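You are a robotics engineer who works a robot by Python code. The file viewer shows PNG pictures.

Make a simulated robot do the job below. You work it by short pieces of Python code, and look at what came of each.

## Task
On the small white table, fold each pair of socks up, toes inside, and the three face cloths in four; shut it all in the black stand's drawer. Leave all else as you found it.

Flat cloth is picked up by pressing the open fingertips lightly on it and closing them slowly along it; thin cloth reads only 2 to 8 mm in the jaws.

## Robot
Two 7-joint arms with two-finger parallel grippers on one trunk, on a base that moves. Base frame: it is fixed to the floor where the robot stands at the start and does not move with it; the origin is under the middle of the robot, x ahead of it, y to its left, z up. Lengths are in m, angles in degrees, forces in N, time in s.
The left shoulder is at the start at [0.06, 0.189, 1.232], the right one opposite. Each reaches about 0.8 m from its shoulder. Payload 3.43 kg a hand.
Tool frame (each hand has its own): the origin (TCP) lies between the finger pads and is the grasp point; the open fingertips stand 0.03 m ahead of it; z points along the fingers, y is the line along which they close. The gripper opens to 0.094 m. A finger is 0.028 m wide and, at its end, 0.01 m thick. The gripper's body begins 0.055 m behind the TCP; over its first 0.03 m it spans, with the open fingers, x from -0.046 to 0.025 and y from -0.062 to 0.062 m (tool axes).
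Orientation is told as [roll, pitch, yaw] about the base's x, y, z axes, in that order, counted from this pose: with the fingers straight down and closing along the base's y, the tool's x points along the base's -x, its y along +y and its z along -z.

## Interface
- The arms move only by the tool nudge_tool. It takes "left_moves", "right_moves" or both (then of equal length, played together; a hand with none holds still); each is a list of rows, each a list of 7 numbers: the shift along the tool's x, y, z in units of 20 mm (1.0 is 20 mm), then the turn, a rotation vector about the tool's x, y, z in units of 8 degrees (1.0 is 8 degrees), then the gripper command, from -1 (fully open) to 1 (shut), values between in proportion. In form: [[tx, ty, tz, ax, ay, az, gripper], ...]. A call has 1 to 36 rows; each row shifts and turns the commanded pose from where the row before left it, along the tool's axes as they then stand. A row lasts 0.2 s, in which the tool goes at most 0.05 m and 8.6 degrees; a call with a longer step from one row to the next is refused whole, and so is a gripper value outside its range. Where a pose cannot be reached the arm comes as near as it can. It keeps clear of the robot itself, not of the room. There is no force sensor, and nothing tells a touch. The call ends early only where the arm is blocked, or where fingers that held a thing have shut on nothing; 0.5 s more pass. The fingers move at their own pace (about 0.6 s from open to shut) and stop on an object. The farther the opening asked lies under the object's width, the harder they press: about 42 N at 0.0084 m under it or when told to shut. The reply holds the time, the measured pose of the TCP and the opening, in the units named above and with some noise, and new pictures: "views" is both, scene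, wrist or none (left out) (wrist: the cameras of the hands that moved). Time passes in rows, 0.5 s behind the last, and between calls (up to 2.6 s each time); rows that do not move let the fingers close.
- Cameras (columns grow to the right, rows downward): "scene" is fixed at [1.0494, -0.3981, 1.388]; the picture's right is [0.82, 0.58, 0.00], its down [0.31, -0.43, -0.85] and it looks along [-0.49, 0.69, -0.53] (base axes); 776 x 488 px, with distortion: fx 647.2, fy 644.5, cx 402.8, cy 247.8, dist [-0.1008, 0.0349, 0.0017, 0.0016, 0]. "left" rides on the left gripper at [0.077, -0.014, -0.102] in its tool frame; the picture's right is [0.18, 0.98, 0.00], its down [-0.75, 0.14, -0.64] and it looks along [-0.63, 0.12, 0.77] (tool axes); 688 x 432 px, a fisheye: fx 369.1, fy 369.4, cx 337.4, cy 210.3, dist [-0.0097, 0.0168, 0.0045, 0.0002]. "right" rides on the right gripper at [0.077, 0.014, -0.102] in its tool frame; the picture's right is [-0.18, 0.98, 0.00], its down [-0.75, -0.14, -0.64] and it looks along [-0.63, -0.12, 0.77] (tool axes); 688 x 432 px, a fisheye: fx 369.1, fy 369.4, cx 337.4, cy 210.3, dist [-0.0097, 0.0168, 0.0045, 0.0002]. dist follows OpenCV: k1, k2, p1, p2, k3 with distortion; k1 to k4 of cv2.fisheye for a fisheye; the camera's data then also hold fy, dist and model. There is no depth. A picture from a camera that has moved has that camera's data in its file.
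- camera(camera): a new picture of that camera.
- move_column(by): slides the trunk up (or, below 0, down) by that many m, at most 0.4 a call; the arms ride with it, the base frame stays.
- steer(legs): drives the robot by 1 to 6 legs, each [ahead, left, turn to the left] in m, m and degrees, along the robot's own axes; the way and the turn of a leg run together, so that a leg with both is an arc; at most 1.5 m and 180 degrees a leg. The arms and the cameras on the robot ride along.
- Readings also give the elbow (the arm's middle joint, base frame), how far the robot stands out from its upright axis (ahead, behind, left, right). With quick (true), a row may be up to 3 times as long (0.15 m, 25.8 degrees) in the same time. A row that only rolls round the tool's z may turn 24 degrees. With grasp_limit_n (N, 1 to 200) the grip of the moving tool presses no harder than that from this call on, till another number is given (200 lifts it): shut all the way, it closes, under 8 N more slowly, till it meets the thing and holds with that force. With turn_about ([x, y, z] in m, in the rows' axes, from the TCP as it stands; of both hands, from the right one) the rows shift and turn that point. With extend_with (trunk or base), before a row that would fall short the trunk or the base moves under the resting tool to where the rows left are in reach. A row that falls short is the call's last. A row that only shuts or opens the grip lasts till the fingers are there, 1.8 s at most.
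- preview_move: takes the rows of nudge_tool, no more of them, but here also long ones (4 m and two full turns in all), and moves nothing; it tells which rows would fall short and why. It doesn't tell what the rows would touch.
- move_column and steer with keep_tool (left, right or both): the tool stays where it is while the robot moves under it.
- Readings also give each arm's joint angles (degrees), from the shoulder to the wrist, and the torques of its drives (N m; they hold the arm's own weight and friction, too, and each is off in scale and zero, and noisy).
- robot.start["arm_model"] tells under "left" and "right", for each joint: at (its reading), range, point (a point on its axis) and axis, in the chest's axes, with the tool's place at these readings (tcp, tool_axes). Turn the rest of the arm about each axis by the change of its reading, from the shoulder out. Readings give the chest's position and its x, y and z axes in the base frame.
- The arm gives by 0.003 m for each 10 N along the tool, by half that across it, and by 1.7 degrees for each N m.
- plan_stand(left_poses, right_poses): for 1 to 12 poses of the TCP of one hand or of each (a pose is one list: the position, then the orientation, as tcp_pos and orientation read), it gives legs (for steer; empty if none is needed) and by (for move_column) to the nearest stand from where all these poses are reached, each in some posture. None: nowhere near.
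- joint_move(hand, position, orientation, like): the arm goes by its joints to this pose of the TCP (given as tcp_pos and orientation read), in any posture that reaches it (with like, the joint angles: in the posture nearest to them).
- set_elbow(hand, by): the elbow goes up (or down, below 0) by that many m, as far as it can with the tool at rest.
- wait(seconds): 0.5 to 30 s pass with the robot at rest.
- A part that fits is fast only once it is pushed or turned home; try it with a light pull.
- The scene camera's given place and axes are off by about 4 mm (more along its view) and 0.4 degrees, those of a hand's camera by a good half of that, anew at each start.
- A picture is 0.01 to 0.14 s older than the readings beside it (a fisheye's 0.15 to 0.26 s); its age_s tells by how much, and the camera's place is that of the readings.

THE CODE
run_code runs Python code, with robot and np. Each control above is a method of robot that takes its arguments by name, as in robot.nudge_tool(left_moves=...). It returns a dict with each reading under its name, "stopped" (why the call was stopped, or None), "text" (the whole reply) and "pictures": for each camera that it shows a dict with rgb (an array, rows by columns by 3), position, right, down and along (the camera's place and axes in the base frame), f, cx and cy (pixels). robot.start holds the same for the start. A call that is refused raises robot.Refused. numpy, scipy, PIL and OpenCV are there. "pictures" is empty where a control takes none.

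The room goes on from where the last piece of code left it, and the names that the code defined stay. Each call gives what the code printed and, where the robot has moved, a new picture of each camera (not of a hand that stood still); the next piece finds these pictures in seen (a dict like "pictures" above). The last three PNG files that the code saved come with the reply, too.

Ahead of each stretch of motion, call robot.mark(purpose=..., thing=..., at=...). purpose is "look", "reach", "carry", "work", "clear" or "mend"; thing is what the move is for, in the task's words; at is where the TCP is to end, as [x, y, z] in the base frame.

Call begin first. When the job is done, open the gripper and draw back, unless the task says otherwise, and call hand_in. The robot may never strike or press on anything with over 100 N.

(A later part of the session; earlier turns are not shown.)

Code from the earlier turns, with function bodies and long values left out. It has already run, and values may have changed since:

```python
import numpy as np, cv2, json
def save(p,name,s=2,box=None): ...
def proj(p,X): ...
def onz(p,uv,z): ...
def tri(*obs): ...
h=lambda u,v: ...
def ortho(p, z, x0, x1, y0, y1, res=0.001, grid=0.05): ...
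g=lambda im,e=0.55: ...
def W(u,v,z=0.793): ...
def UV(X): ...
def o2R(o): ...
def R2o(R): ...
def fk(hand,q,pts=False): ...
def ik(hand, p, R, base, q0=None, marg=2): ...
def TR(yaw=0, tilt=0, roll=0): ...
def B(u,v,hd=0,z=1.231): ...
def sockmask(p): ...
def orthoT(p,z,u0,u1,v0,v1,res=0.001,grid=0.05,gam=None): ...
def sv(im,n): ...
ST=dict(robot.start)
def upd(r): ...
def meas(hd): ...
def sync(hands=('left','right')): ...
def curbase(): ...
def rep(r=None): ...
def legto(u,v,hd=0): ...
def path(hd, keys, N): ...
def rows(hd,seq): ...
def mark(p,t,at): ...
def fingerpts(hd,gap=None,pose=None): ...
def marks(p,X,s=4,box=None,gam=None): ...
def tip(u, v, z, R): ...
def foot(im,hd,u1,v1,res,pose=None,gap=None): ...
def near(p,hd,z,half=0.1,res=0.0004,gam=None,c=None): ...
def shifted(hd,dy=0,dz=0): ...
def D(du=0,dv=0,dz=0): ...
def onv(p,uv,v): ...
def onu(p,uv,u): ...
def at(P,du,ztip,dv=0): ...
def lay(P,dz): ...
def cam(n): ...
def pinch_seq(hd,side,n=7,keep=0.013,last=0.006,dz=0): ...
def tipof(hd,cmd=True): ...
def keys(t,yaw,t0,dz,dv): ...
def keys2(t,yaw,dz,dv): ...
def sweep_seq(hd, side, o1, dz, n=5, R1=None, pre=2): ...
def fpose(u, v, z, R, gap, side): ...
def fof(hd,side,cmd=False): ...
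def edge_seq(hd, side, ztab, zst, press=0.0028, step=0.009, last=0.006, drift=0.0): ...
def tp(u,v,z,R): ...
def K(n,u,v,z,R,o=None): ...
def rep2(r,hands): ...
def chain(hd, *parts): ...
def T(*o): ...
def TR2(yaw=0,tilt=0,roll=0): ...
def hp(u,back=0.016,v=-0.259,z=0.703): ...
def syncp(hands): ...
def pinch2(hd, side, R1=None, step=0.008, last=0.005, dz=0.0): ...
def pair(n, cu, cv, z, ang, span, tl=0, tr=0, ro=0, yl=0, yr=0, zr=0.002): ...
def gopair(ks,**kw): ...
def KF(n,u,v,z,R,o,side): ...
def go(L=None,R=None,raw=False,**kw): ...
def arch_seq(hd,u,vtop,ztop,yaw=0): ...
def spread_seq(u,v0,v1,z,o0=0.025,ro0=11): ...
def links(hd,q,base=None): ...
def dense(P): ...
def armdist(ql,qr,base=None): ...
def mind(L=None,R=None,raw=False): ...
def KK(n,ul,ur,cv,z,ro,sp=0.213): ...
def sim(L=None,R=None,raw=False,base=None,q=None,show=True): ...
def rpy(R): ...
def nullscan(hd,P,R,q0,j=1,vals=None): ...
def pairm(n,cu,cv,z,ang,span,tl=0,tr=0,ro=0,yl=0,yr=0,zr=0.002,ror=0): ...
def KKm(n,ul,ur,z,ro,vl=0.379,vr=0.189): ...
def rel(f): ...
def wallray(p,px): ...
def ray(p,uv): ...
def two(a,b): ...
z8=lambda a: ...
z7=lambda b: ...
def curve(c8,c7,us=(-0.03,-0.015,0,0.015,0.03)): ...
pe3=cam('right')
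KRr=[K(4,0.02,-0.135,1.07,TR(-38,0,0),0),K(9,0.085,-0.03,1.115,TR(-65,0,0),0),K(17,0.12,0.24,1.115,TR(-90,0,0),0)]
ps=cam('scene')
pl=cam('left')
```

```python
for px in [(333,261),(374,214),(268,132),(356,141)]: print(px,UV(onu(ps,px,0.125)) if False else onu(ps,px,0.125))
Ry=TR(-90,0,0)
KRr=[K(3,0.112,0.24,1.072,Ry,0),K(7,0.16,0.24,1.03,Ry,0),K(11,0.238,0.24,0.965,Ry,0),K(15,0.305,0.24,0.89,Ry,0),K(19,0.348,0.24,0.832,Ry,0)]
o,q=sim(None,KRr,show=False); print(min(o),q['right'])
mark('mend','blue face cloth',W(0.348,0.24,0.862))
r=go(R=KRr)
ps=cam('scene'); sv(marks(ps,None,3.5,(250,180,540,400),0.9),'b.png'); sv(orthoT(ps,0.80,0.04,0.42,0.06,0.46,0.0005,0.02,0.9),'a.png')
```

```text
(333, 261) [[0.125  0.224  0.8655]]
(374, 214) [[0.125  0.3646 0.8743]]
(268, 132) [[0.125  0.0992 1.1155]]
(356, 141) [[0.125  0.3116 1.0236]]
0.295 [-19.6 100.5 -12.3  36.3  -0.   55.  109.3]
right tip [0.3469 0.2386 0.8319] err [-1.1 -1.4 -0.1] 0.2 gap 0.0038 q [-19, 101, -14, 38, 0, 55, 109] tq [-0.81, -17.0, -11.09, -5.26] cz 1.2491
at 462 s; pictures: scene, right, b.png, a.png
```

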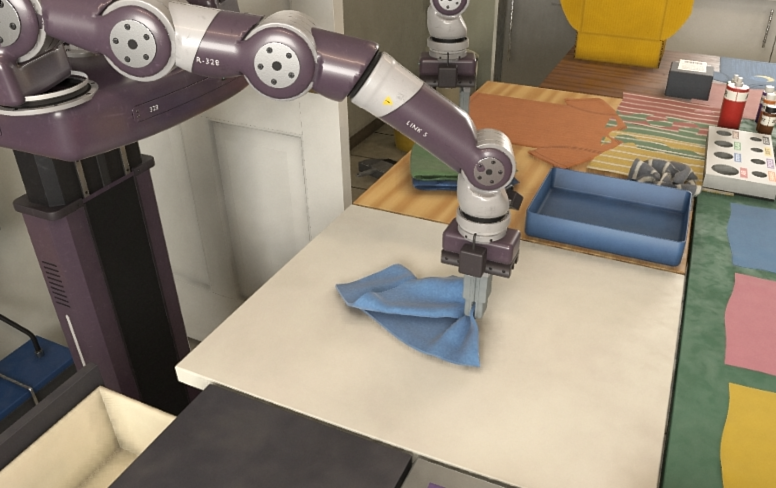

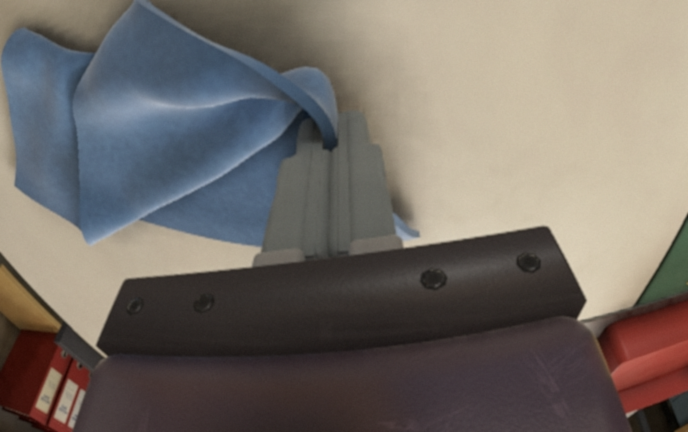

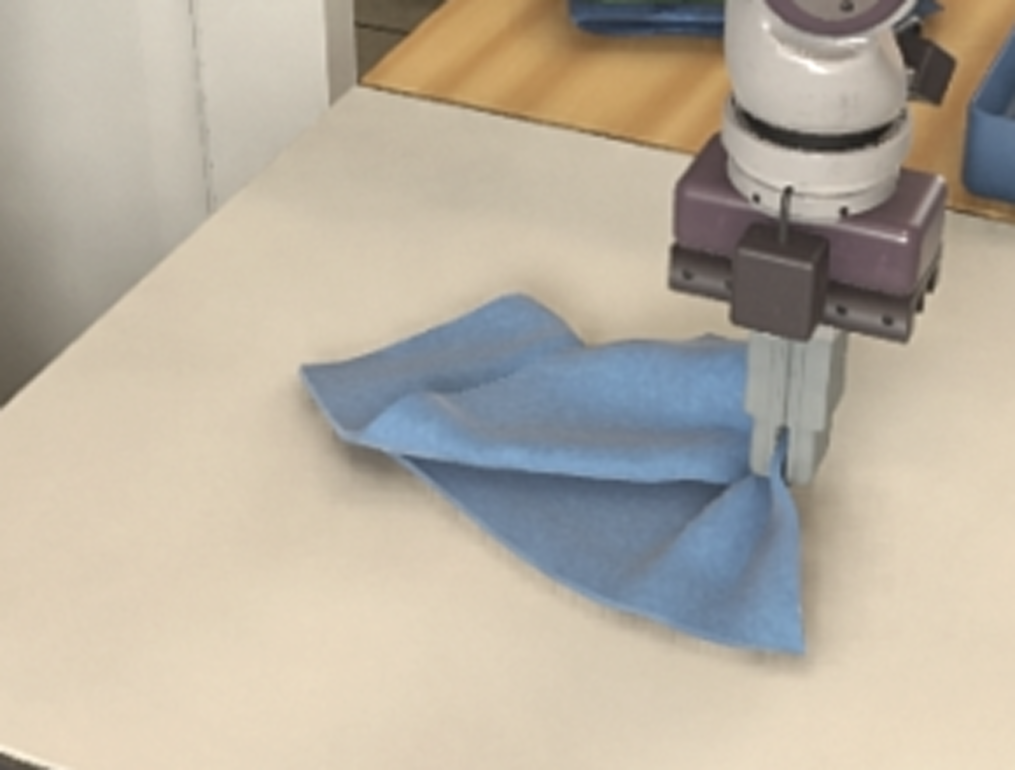

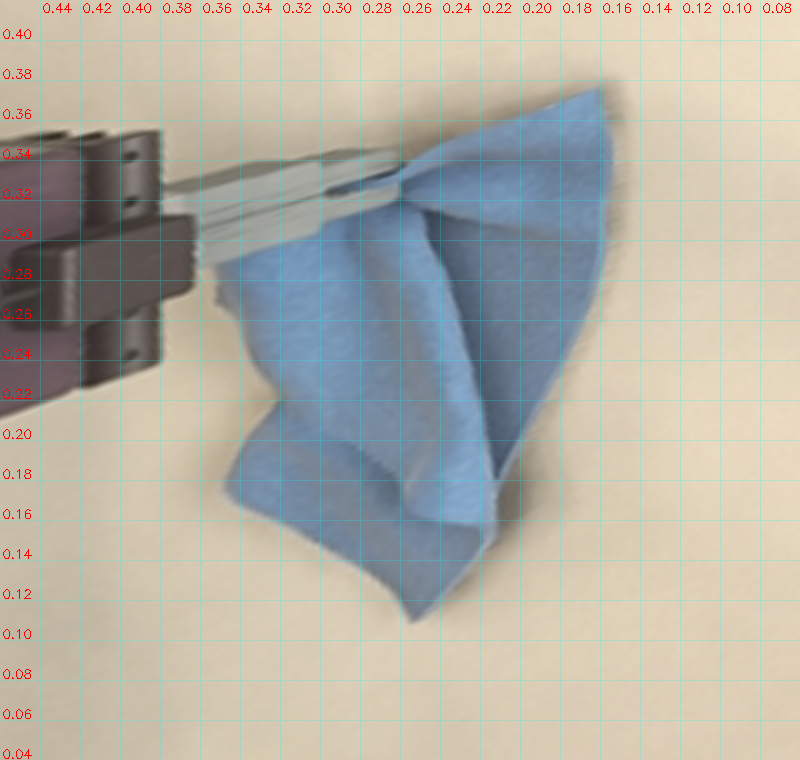

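```python
pr=cam('right'); sv(orthoT(pr,0.805,0.06,0.42,0.1,0.4,0.0005,0.02,0.7),'a.png')
qr=np.array(ST['right_joint angles']); b0=curbase()
for dz in (0,0.03,0.06):
    for (u_,v_,ro) in ((0.36,0.172,-1.5),(0.35,0.17,-1.5),(0.36,0.172,2)):
        R=TR(-75,0,ro); print(dz,u_,ro,ik('right',tp(u_,v_,0.802,R),R,(b0[0],b0[1],b0[2],b0[3]+dz),qr,0))
```

```text
0 0.36 -1.5 (array([-12.5, 105.5, -12.3,  31.8,  -0.1,  55. ,  87.3]), 3.3, 1.6)
0 0.35 -1.5 (array([-12.5, 104.5, -12.3,  34.3,  -0.1,  55. ,  87.3]), 0.3, 0.1)
0 0.36 2 (array([-12.4, 102.9, -12.7,  38.6,   0.1,  49.3,  87.1]), 0.0, 0.0)
0.03 0.36 -1.5 (array([-12.5, 111.9, -12.3,  24. ,  -0.1,  55. ,  87.3]), 7.4, 3.0)
0.03 0.35 -1.5 (array([-12.5, 110.9, -12.3,  26.4,  -0.1,  55. ,  87.3]), 3.5, 1.5)
0.03 0.36 2 (array([-12.4, 113.2, -12.3,  21.5,   0.1,  55. ,  87.1]), 1.7, 0.6)
0.06 0.36 -1.5 (array([-12.5, 116.7, -12.3,  19.6,  -0.1,  52.7,  87.3]), 13.9, 4.8)
0.06 0.35 -1.5 (array([-12.5, 116.9, -12.3,  19.6,  -0.1,  54. ,  87.3]), 9.5, 3.3)
0.06 0.36 2 (array([-12.4, 117. , -12.3,  19.6,   0.1,  51. ,  87.1]), 8.0, 2.7)
at 462 s; pictures: a.png
```

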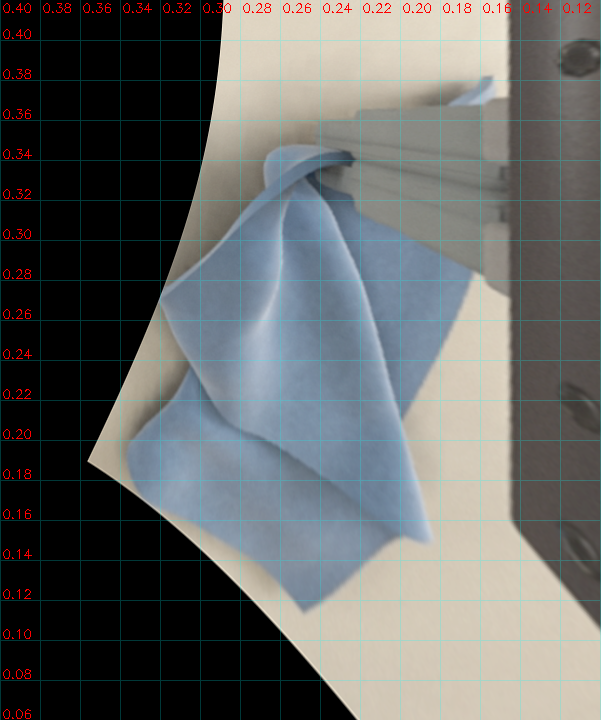

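```python
for dz in (-0.02,-0.04,-0.07):
    for (u_,v_,ro) in ((0.365,0.172,-1.5),(0.355,0.17,-1.5)):
        R=TR(-75,0,ro); print(dz,u_,ro,ik('right',tp(u_,v_,0.802,R),R,(b0[0],b0[1],b0[2],b0[3]+dz),qr,0))
for yaw,tl in ((-75,-5),(-75,5),(-60,6),(-60,10)):
    R=TR(yaw,tl,-1.5); print(yaw,tl,ik('right',tp(0.365,0.172,0.802,R),R,b0,qr,0))
```

```text
-0.02 0.365 -1.5 (array([-12.4, 101.9, -12.3,  35.3,  -0.2,  55. ,  87.2]), 3.1, 1.7)
-0.02 0.355 -1.5 (array([-12.4, 100.9, -12.3,  37.8,  -0.2,  55. ,  87.2]), 0.4, 0.2)
-0.04 0.365 -1.5 (array([-12.4,  97.9, -12.3,  39.7,  -0.2,  55. ,  87.2]), 2.1, 1.2)
-0.04 0.355 -1.5 (array([-12.4,  96.9, -13.3,  43.9,  -0.2,  54.1,  87.2]), 0.0, 0.0)
-0.07 0.365 -1.5 (array([-12.4,  92.3, -12.3,  45.7,  -0.2,  55. ,  87.2]), 1.3, 0.8)
-0.07 0.355 -1.5 (array([-12.4,  90.9, -13.1,  50.6,  -0.2,  53.3,  87.2]), 0.0, 0.0)
-75 -5 (array([-10.4, 105.9, -12.3,  30.9,   5.7,  55. ,  81.9]), 5.5, 2.7)
-75 5 (array([-14.4, 106. , -12.3,  30.7,  -6.1,  55. ,  92.6]), 4.8, 2.3)
-60 6 (array([-14.9, 106.5, -12.3,  29.9,  -7.5,  55. ,  78.9]), 2.3, 1.1)
-60 10 (array([-16.6, 106.8, -12.3,  29.7, -12.3,  55. ,  83.4]), 1.2, 0.6)
at 462 s; pictures: none, as the robot has not moved
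```

```python
KRr=[K(3,0.34,0.228,0.858,TR(-93,0,0),0),K(7,0.32,0.185,0.855,TR(-100,0,0),0),K(10,0.312,0.172,0.826,TR(-100,0,0),0)]
mark('mend','blue face cloth',W(0.312,0.172,0.856))
r=go(R=KRr)
ps=cam('scene'); sv(marks(ps,None,3.5,(250,200,540,420),0.9),'b.png'); sv(orthoT(ps,0.80,0.04,0.42,0.02,0.42,0.0005,0.02,0.9),'a.png')
pr=cam('right'); sv(orthoT(pr,0.805,0.06,0.42,0.04,0.34,0.0005,0.02,0.7),'c.png')
```

```text
right tip [0.3116 0.1713 0.8255] err [-0.4 -0.9 -0.4] 0.3 gap 0.0038 q [-13, 85, -7, 66, 0, 35, 112] tq [-1.0, -16.4, -9.71, -4.17] cz 1.2491
at 464 s; pictures: scene, right, b.png, a.png, c.png
```

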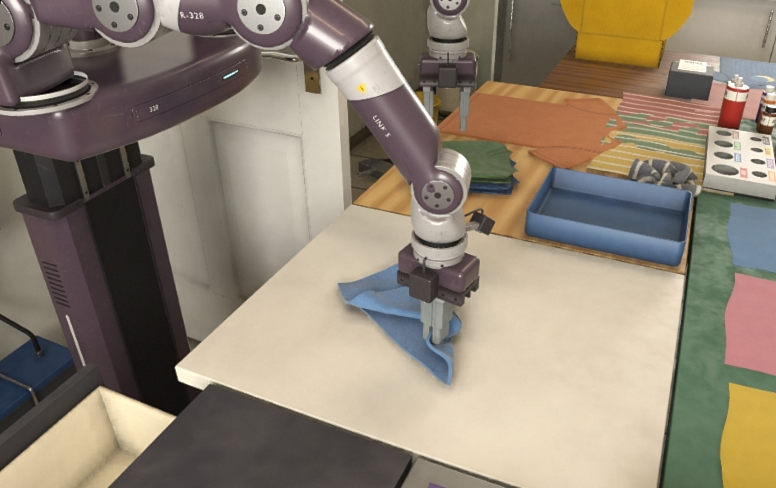

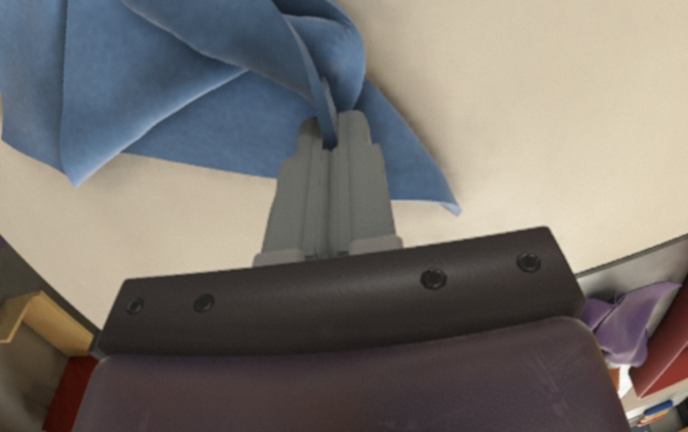

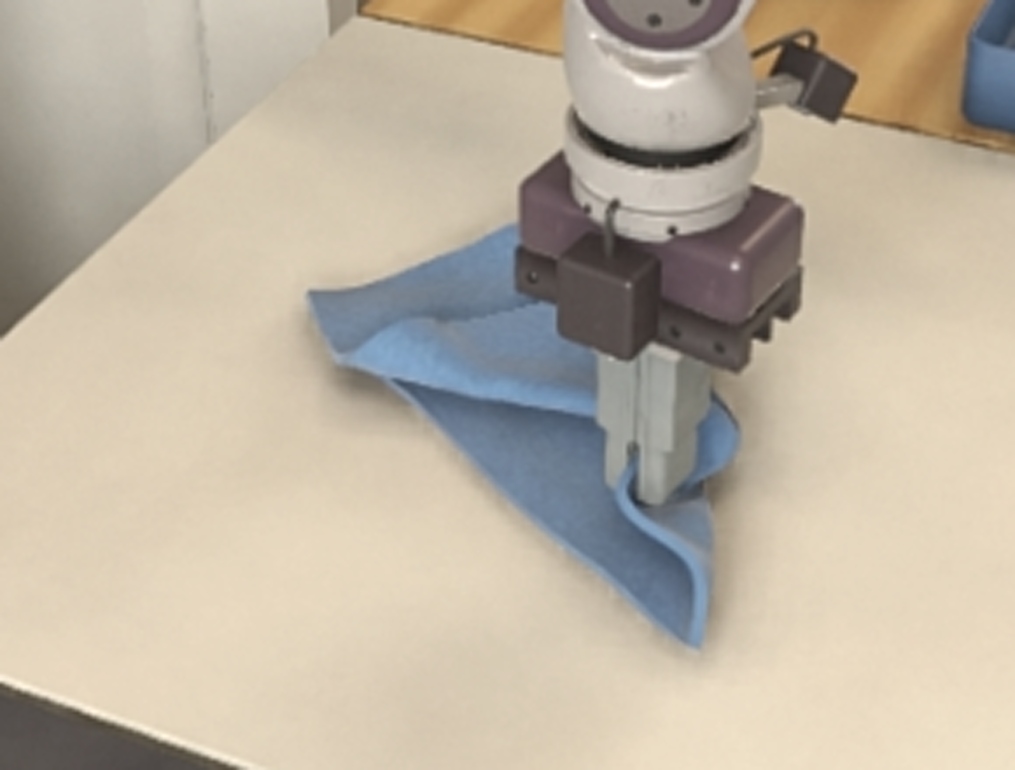

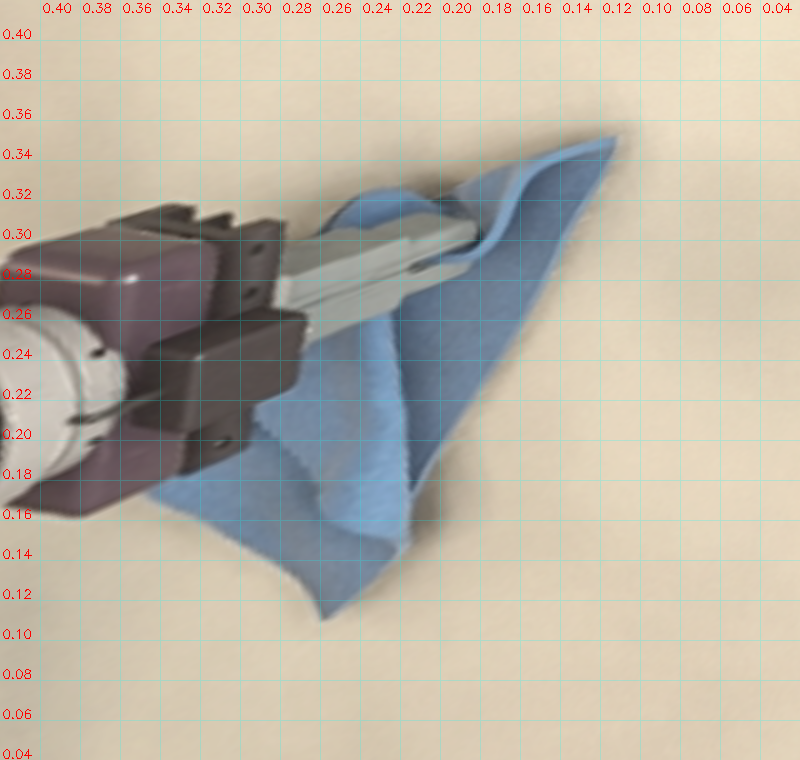

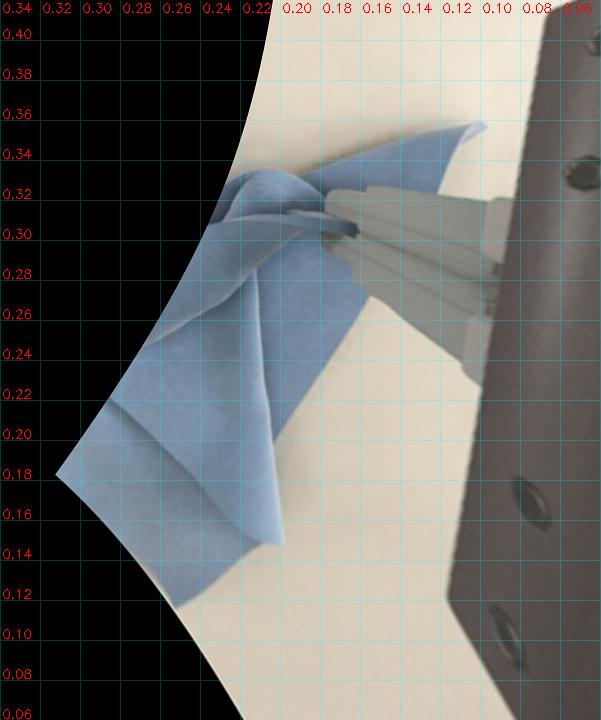

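```python
KRr=[K(5,0.27,0.19,0.93,TR(-95,0,0),0),K(11,0.20,0.21,1.06,TR(-90,0,0),0),K(15,0.17,0.21,1.115,TR(-90,0,0),0)]
KLl=[K(7,0.17,0.50,1.03,TR(-82,18,0),0.065),K(15,0.17,0.385,1.075,TR(-90,40,0),0.07)]
o,q=sim(KLl,KRr)
_=go(L=KLl,R=KRr,dry=True)
```

```text
1 (0.366, array([-0.18 ,  0.432,  1.25 ]), array([-0.095,  0.076,  1.264])) [  23   28   33   94    6   26 -100] [-14  81  -6  71   0  35 113]
3 (0.365, array([-0.176,  0.434,  1.26 ]), array([-0.088,  0.08 ,  1.281])) [  23   24   34   95   15   30 -112] [-16  72  -5  80   0  33 112]
5 (0.355, array([0.169, 0.531, 1.044]), array([0.27 , 0.19 , 1.048])) [  23   21   34   96   23   34 -121] [-17  64  -5  88   0  33 112]
7 (0.32, array([0.169, 0.509, 1.059]), array([0.248, 0.198, 1.054])) [  23   19   34   96   28   39 -128] [-19  55  -5  96   0  34 112]
9 (0.285, array([0.168, 0.486, 1.071]), array([0.222, 0.206, 1.07 ])) [  22   18   34   96   34   44 -133] [-21  46  -5 103   0  36 112]
11 (0.253, array([0.169, 0.461, 1.083]), array([0.2 , 0.21, 1.09])) [  21   17   34   96   38   48 -137] [-22  40  -6 108   0  38 112]
13 (0.226, array([0.17 , 0.434, 1.092]), array([0.183, 0.21 , 1.12 ])) [  19   17   35   96   43   52 -140] [-23  34  -7 112   0  41 113]
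15 (0.2, array([0.169, 0.404, 1.098]), array([0.17 , 0.21 , 1.145])) [  17   21   30  100   49   55 -144] [-24  30  -8 114   0  44 114]
left_moves 15 max step 0.0151 3.2
right_moves 15 max step 0.0269 1.1
every row is in reach
at 464 s; pictures: scene
```

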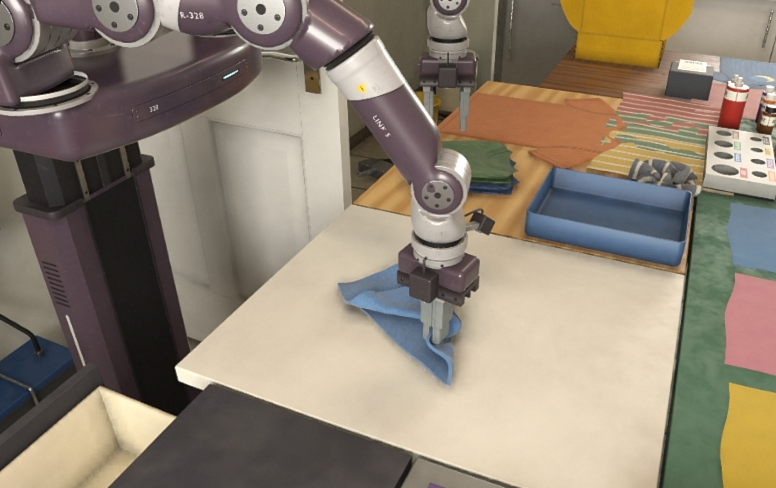

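```python
KLl=[K(7,0.17,0.50,1.02,TR(-82,17,0),0.065),K(15,0.165,0.385,1.06,TR(-90,36,0),0.07)]
KRr=[K(5,0.27,0.19,0.93,TR(-95,0,0),0),K(11,0.195,0.205,1.06,TR(-90,0,0),0),K(16,0.16,0.205,1.11,TR(-90,0,0),0)]
mark('mend','blue face cloth',W(0.16,0.205,1.14))
r=go(L=KLl,R=KRr)
ps=cam('scene'); sv(marks(ps,None,3,(230,40,530,340),0.8),'b.png'); pl=cam('left'); sv(g(pl['rgb'],0.8),'a.png')
```

```text
left tip [0.165  0.3836 1.0529] err [-0.1 -1.4 -0.1] 0.2 gap 0.0693 q [15, 16, 37, 97, 47, 50, -142] tq [-0.6, -10.1, -4.68, -4.37] cz 1.2491
right tip [0.1594 0.2032 1.1099] err [-0.8 -1.8 -0.1] 0.4 gap 0.0038 q [-24, 27, -4, 116, 0, 41, 114] tq [-0.24, -9.87, -8.0, -5.16] cz 1.2491
at 468 s; pictures: scene, right, left, b.png, a.png
```

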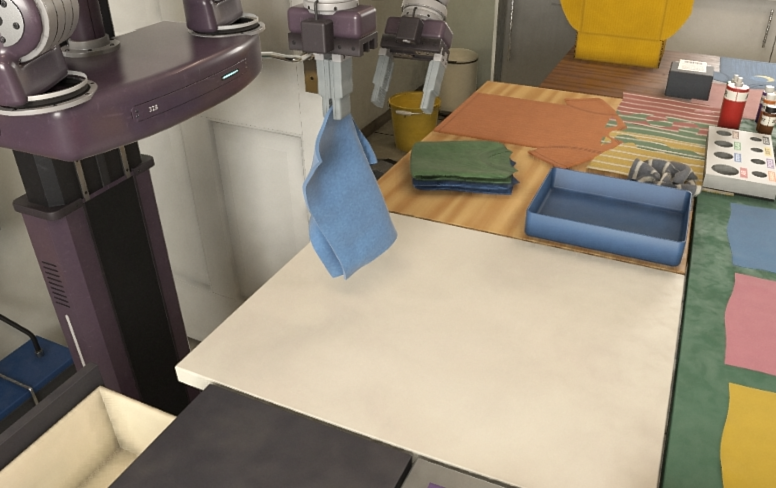

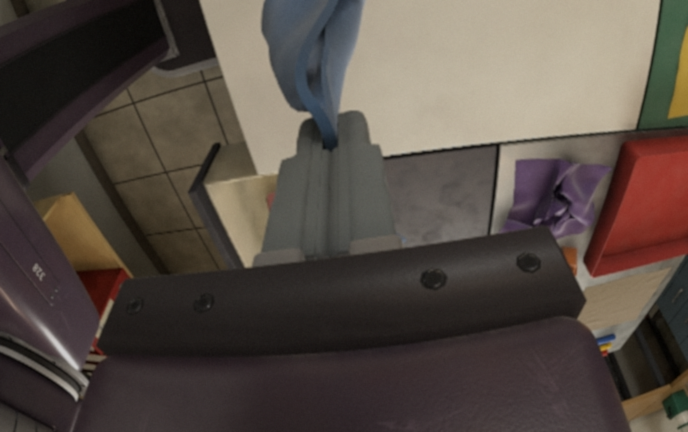

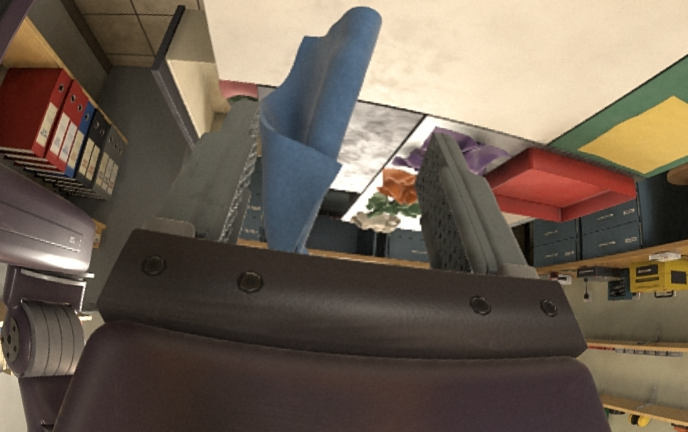

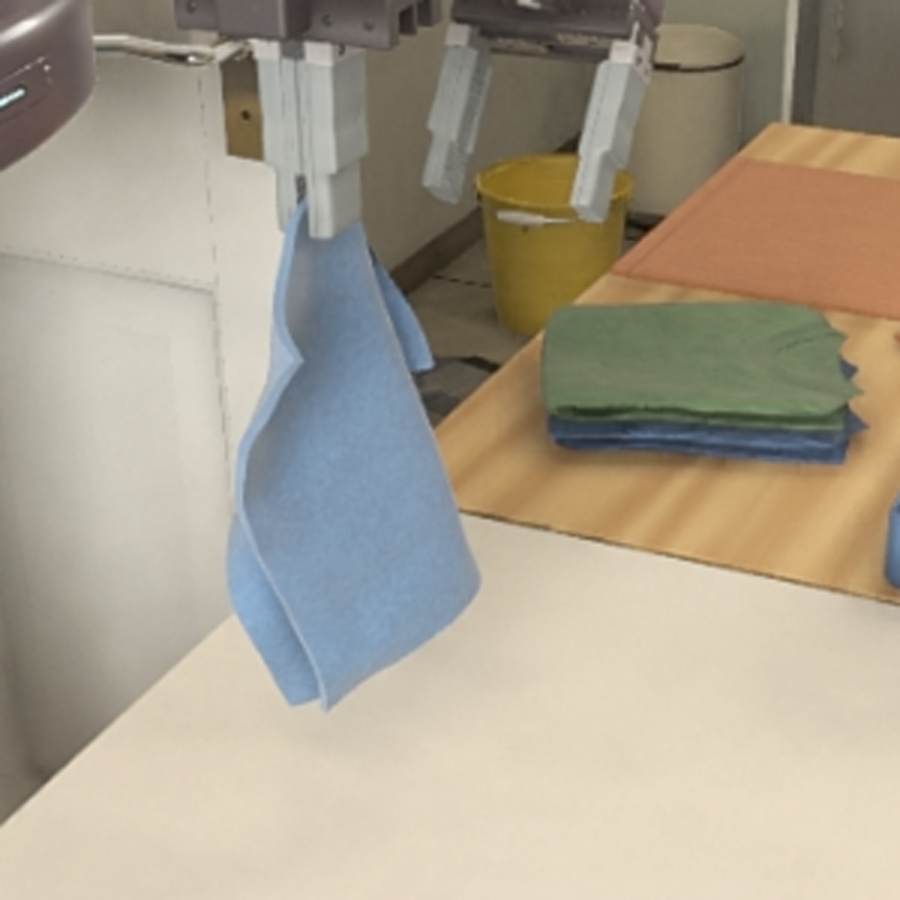

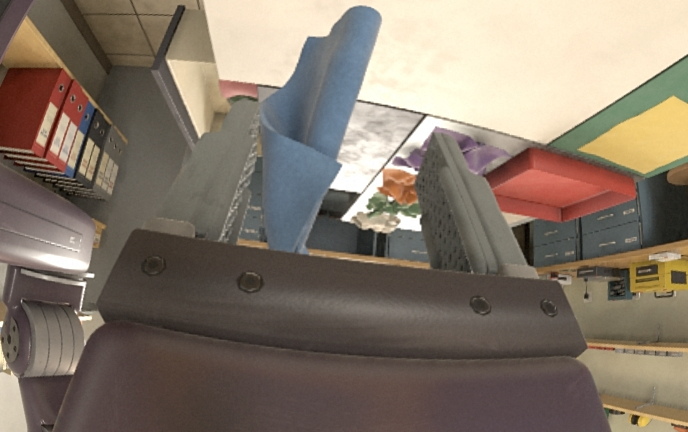

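```python
ps=cam('scene'); pl=cam('left'); pr=cam('right')
sv(np.hstack([marks(ps,None,7,(335,105,410,205),0.8),marks(pl,None,2.8,(220,0,420,250),0.8)]),'a.png')
print('corner',T((ps,(374.5,162)),(pl,(341,164))))
print('spine end',T((ps,(391,233)),(pl,(368,8))))
print('L1 corner',T((ps,(339,277)),(pl,(330,35))))
sv(orthoT(pr,1.05,0.08,0.24,0.15,0.31,0.0003,0.02,0.7),'b.png')
```

```text
corner (array([0.1801, 0.2645, 1.0181]), [0.0023, 0.0023])
spine end (array([0.1853, 0.3012, 0.8862]), [0.0005, 0.0005])
L1 corner (array([0.1522, 0.2097, 0.8495]), [0.0095, 0.0095])
at 471 s; pictures: a.png, b.png
```

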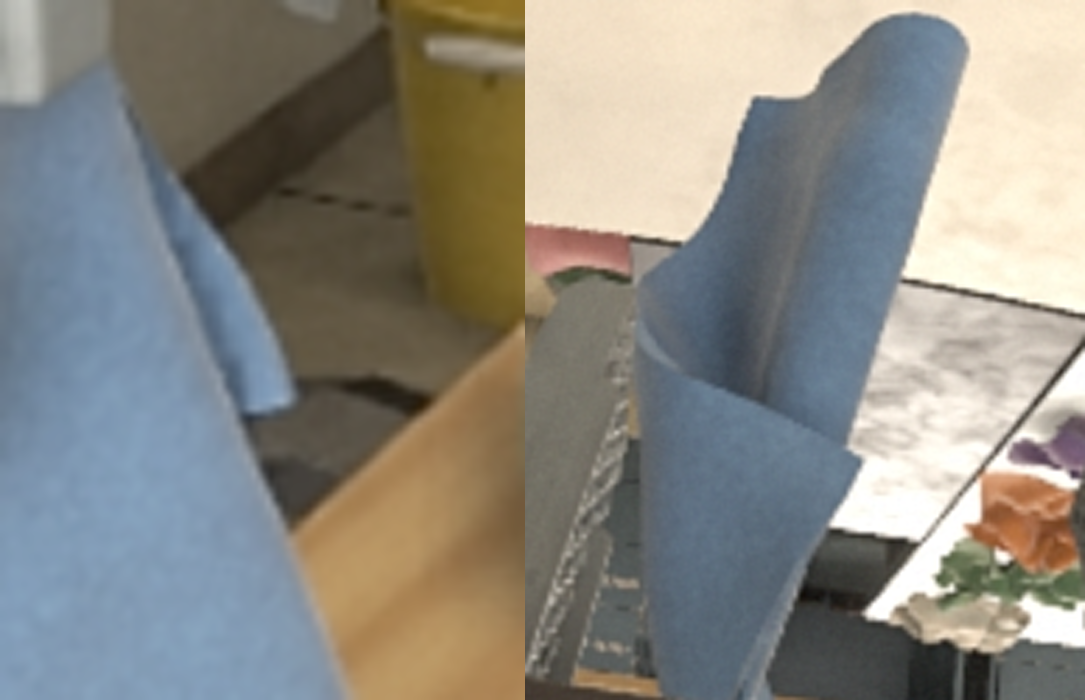

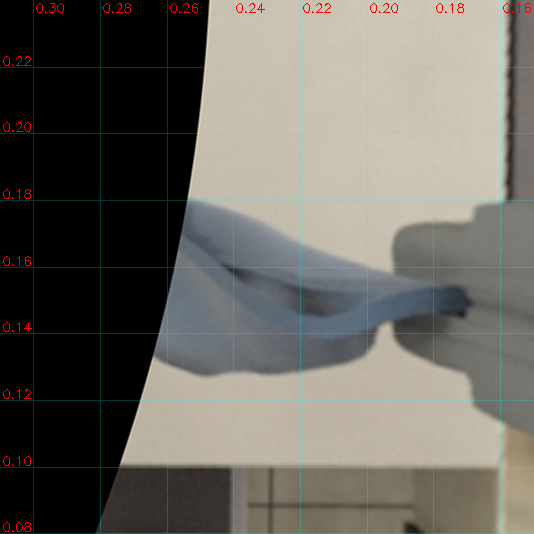

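```python
Ry=TR(-90,0,0); vv=0.21
KRr=[K(6,0.085,vv,1.09,Ry,0),K(9,0.075,vv,1.07,Ry,0),K(13,0.12,vv,1.028,Ry,0),K(17,0.198,vv,0.963,Ry,0),K(21,0.265,vv,0.888,Ry,0),K(25,0.308,vv,0.828,Ry,0)]
KLl=[K(8,0.175,0.45,1.04,TR(-82,22,0),0.06),K(17,0.205,0.46,0.97,TR(-62,6,0),0.05),K(25,0.23,0.42,0.92,TR(-52,0,0),0.045)]
o,q=sim(KLl,KRr,show=False); print(min(o),q)
mark('mend','blue face cloth',W(0.308,vv,0.858))
r=go(L=KLl,R=KRr)
ps=cam('scene'); sv(marks(ps,None,3.5,(230,200,520,420),0.9),'b.png')
pl=cam('left'); pr=cam('right')
sv(np.hstack([orthoT(pl,0.812,0.04,0.38,0.1,0.38,0.0005,0.02,0.8),orthoT(pr,0.812,0.04,0.38,0.1,0.38,0.0005,0.02,0.7)]),'a.png')
```

```text
0.215 {'left': array([ -1.4,  42.5,  28.1,  85.2,   0.2,  24.3, -50.4]), 'right': array([-17.8,  85.7,  -5.5,  61.7,  -0.1,  38.1, 107.6])}
left tip [0.2289 0.4183 0.9199] err [-1.1 -1.8 -0.1] 0.3 gap 0.0454 q [-2, 42, 28, 86, -1, 24, -49] tq [-0.42, -14.37, -4.7, -3.39] cz 1.2489
right tip [0.308  0.2093 0.8279] err [ 0.  -0.7 -0.1] 0.2 gap 0.0038 q [-18, 83, -2, 61, 0, 37, 107] tq [-0.72, -15.92, -10.73, -4.49] cz 1.2489
at 477 s; pictures: scene, right, left, b.png, a.png
```

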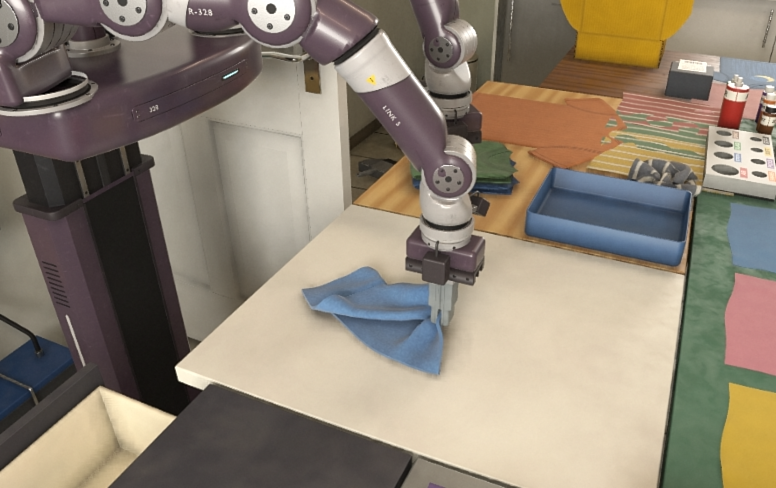

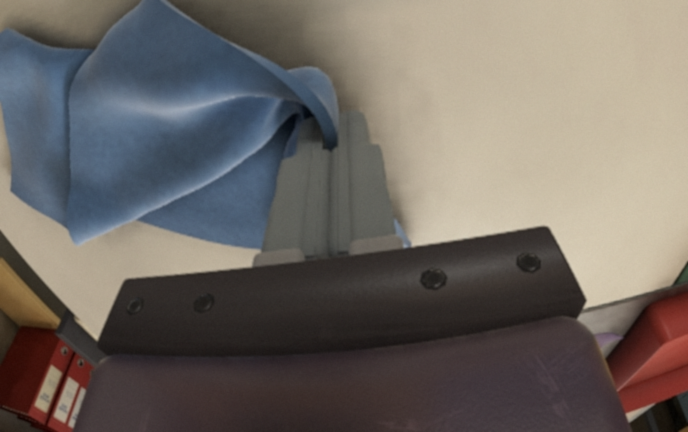

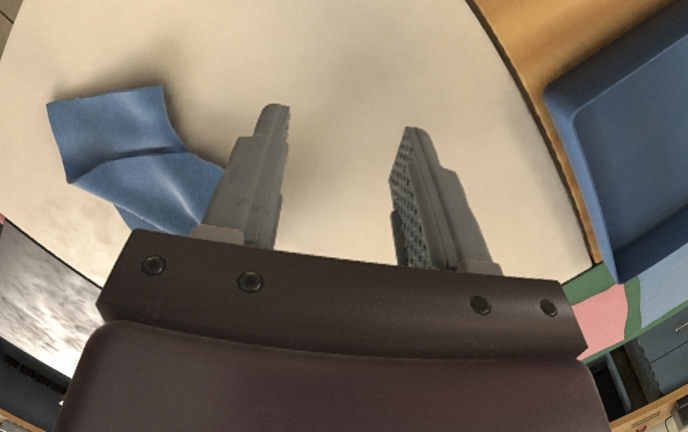

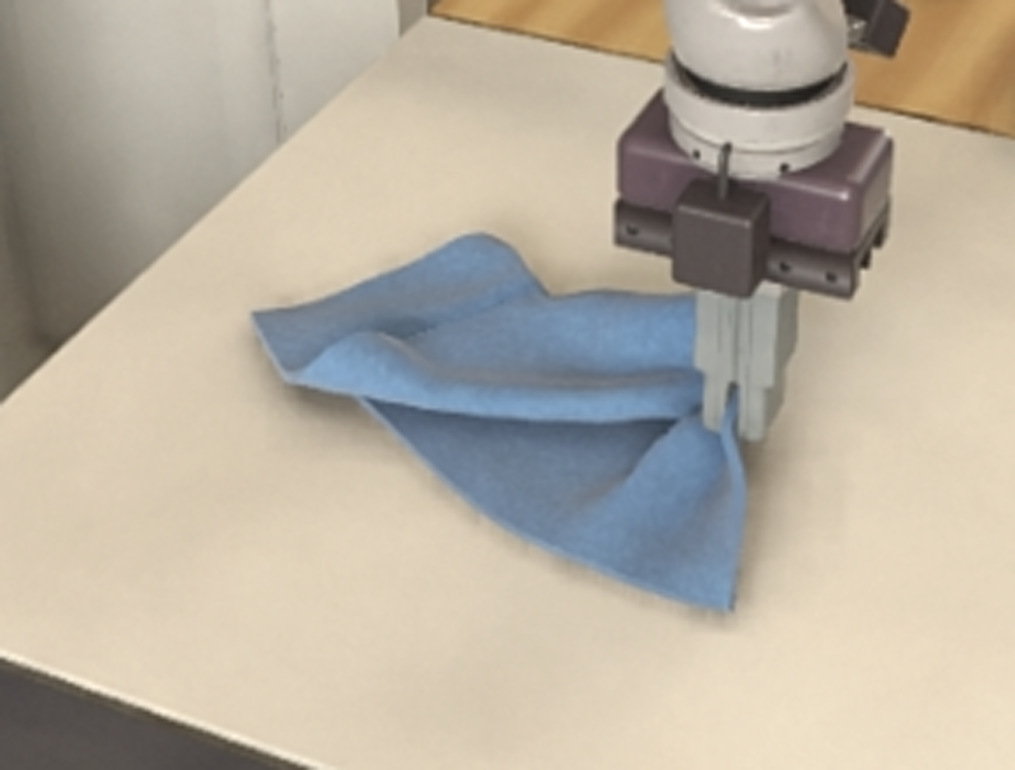

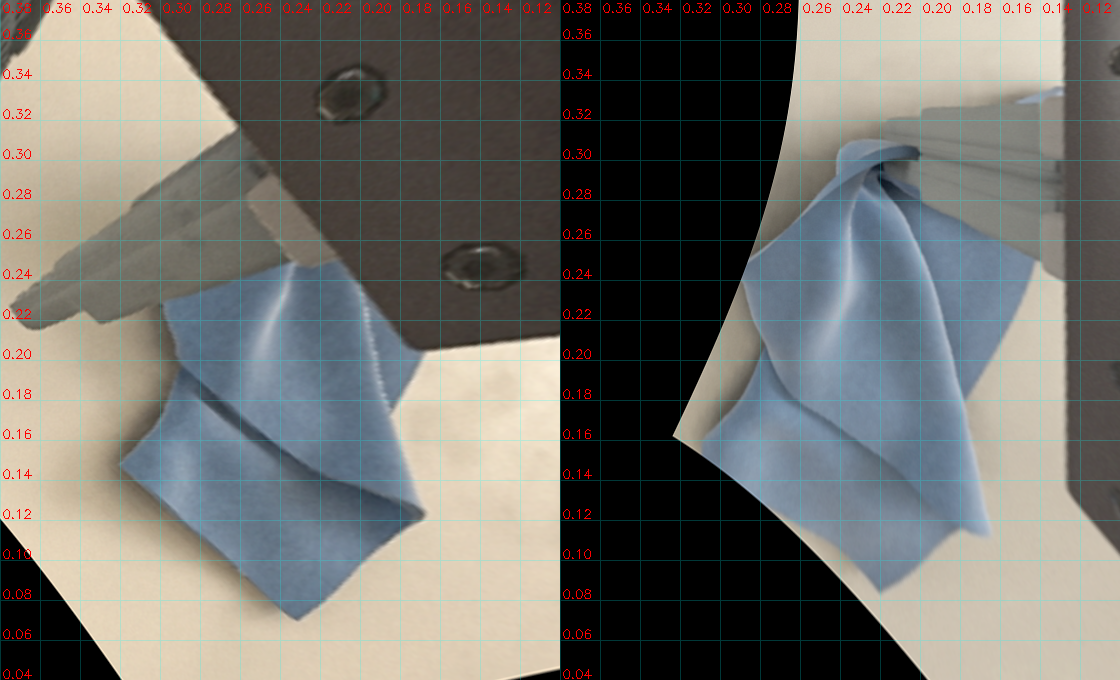

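```python
f=fof('right',-1,True)
KRr=[KF(2,f[0],f[1],f[2],Ry,0.02,-1),KF(4,f[0],f[1],f[2]+0.008,Ry,0.04,-1),K(7,0.326,0.195,0.868,TR(-87,0,0),0.04),K(11,0.322,0.125,0.868,TR(-80,0,-1),0.04)]
KLl=[K(4,0.232,0.405,0.915,TR(-51,0,0),0.045),K(12,0.252,0.305,0.868,TR(-48,0,0),0.045)]
o,q=sim(KLl,KRr,show=False); print(np.round(o,3))
mark('mend','blue face cloth',W(0.252,0.305,0.898))
r=go(L=KLl,R=KRr)
ps=cam('scene'); sv(marks(ps,None,3.5,(230,200,520,420),0.9),'b.png')
pl=cam('left'); pr=cam('right')
sv(np.hstack([near(pl,'left',0.812,0.08,0.0003,0.8,c=(0.24,0.27)),near(pr,'right',0.805,0.08,0.0003,0.7,c=(0.30,0.15))]),'a.png')
```

```text
[0.223 0.222 0.219 0.214 0.21  0.206 0.202 0.204 0.211 0.217 0.209 0.191]
left tip [0.2515 0.3027 0.8683] err [-0.5 -2.3  0.3] 0.0 gap 0.0454 q [-16, 56, 24, 72, 0, 27, -31] tq [-0.49, -16.29, -4.65, -3.62] cz 1.249
right tip [0.3217 0.1237 0.8676] err [-0.3 -1.5 -0.3] 0.4 gap 0.0397 q [-8, 76, -1, 67, 0, 39, 87] tq [-0.75, -15.69, -10.3, -4.68] cz 1.249
at 480 s; pictures: scene, right, left, b.png, a.png
```

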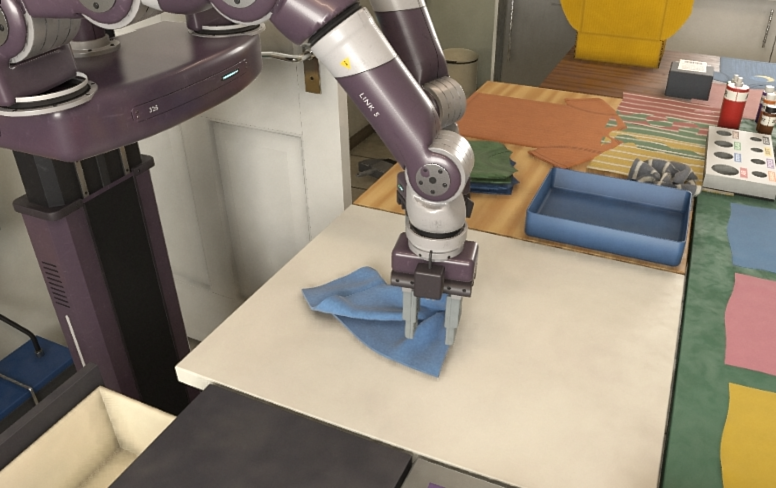

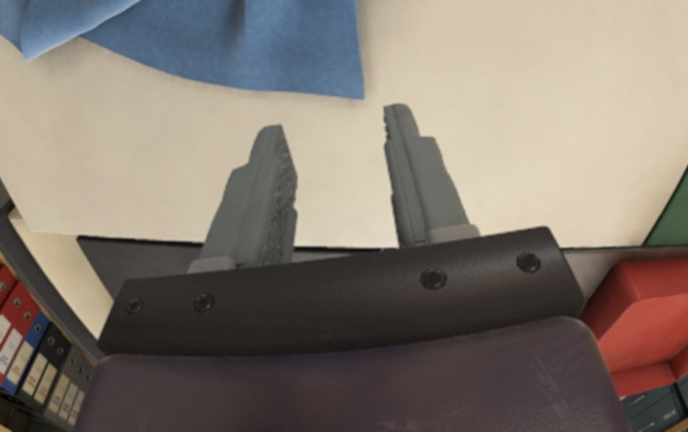

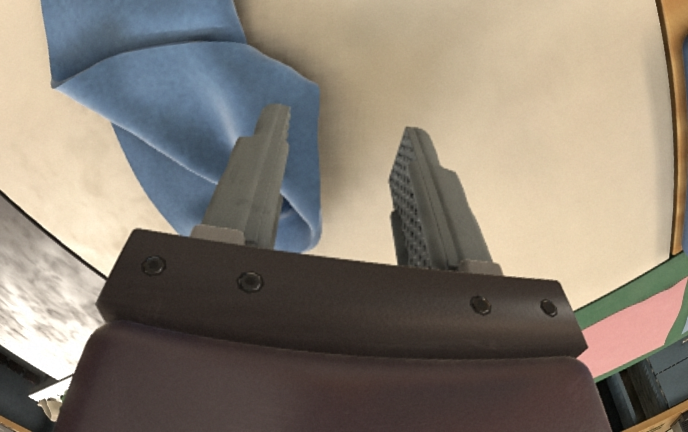

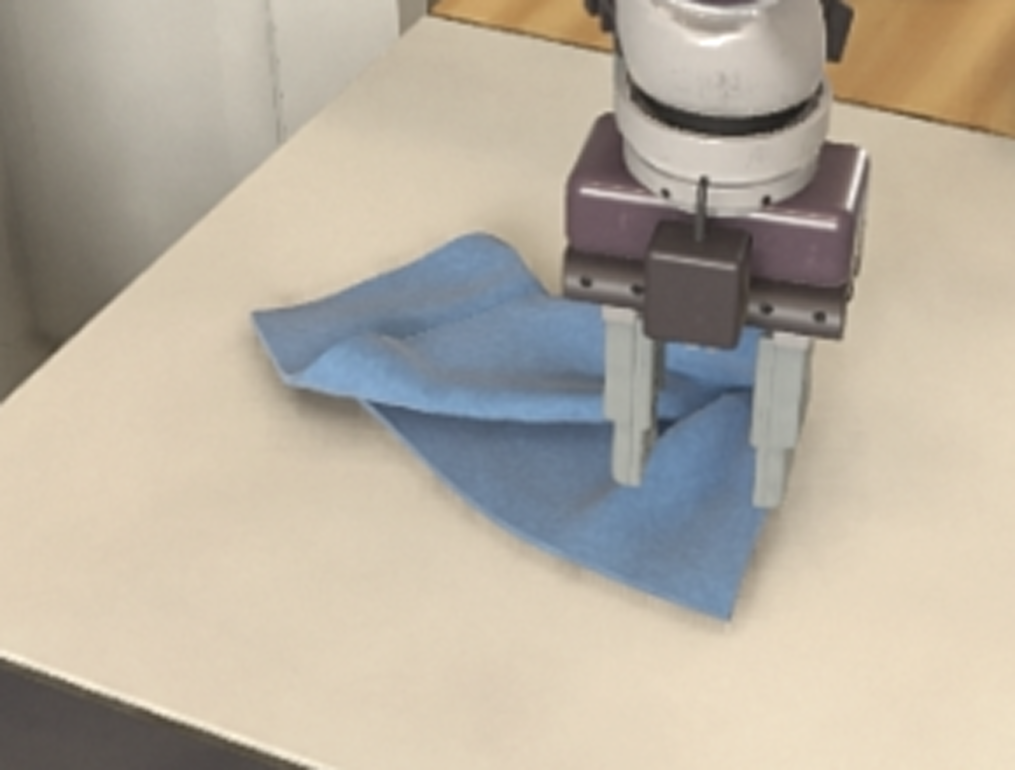

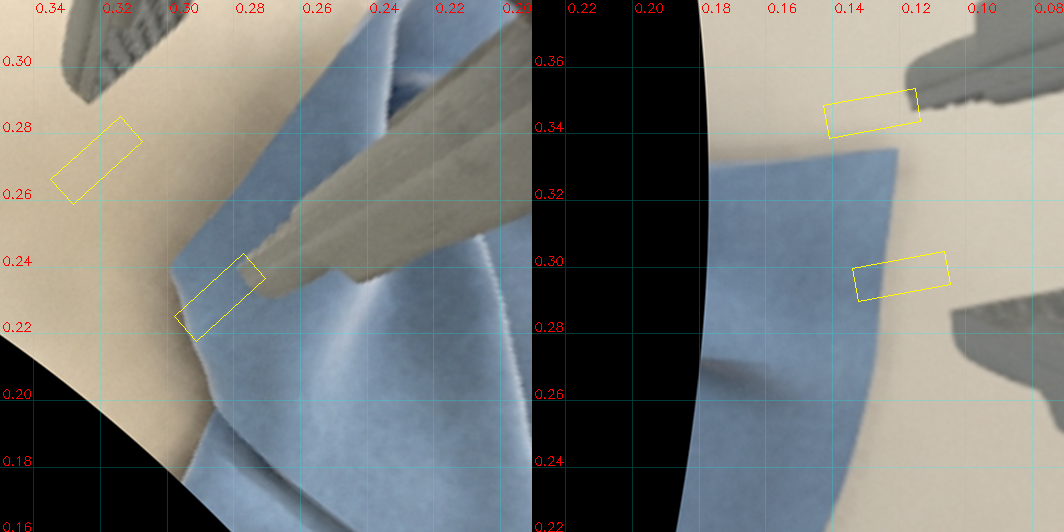

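```python
RL=TR(-34,0,-5); RR=TR(-84,0,-1.5)
KLl=[KF(4,0.2385,0.2725,0.83,RL,0.04,-1),KF(7,0.2385,0.2725,0.811,RL,0.04,-1),KF(9,0.2385,0.2725,0.8035,RL,0.04,-1)]
KRr=[K(4,0.3235,0.141,0.83,RR,0.04),K(7,0.3235,0.1415,0.81,RR,0.04),K(9,0.3235,0.1415,0.802,RR,0.04)]
o,q=sim(KLl,KRr,show=False); print(np.round(o,3))
mark('mend','blue face cloth',W(0.3235,0.1415,0.832))
r=go(L=KLl,R=KRr)
print(fof('left',-1,False),fof('left',1,False))
pl=cam('left'); pr=cam('right')
sv(np.hstack([near(pl,'left',0.805,0.07,0.00027,0.8,c=(0.24,0.275)),near(pr,'right',0.805,0.07,0.00027,0.7,c=(0.31,0.15))]),'a.png')
sv(marks(pl,None,3,(150,0,500,270),0.8),'b.png')
```

```text
[0.183 0.176 0.169 0.166 0.167 0.167 0.167 0.167 0.167]
left tip [0.2494 0.2869 0.8027] err [-0.2 -2.1  1. ] 0.1 gap 0.0395 q [-16, 70, 22, 61, 10, 28, -27] tq [-0.33, -14.99, -4.56, -3.5] cz 1.2494
right tip [0.3238 0.1405 0.805 ] err [ 0.4 -1.2  3.1] 0.5 gap 0.0399 q [-10, 89, -2, 54, 1, 41, 93] tq [-0.39, -12.87, -8.85, -3.81] cz 1.2494
[0.2383     0.2707     0.80437906] [0.2604     0.3032     0.80097906]
at 482 s; pictures: scene, right, left, a.png, b.png
```

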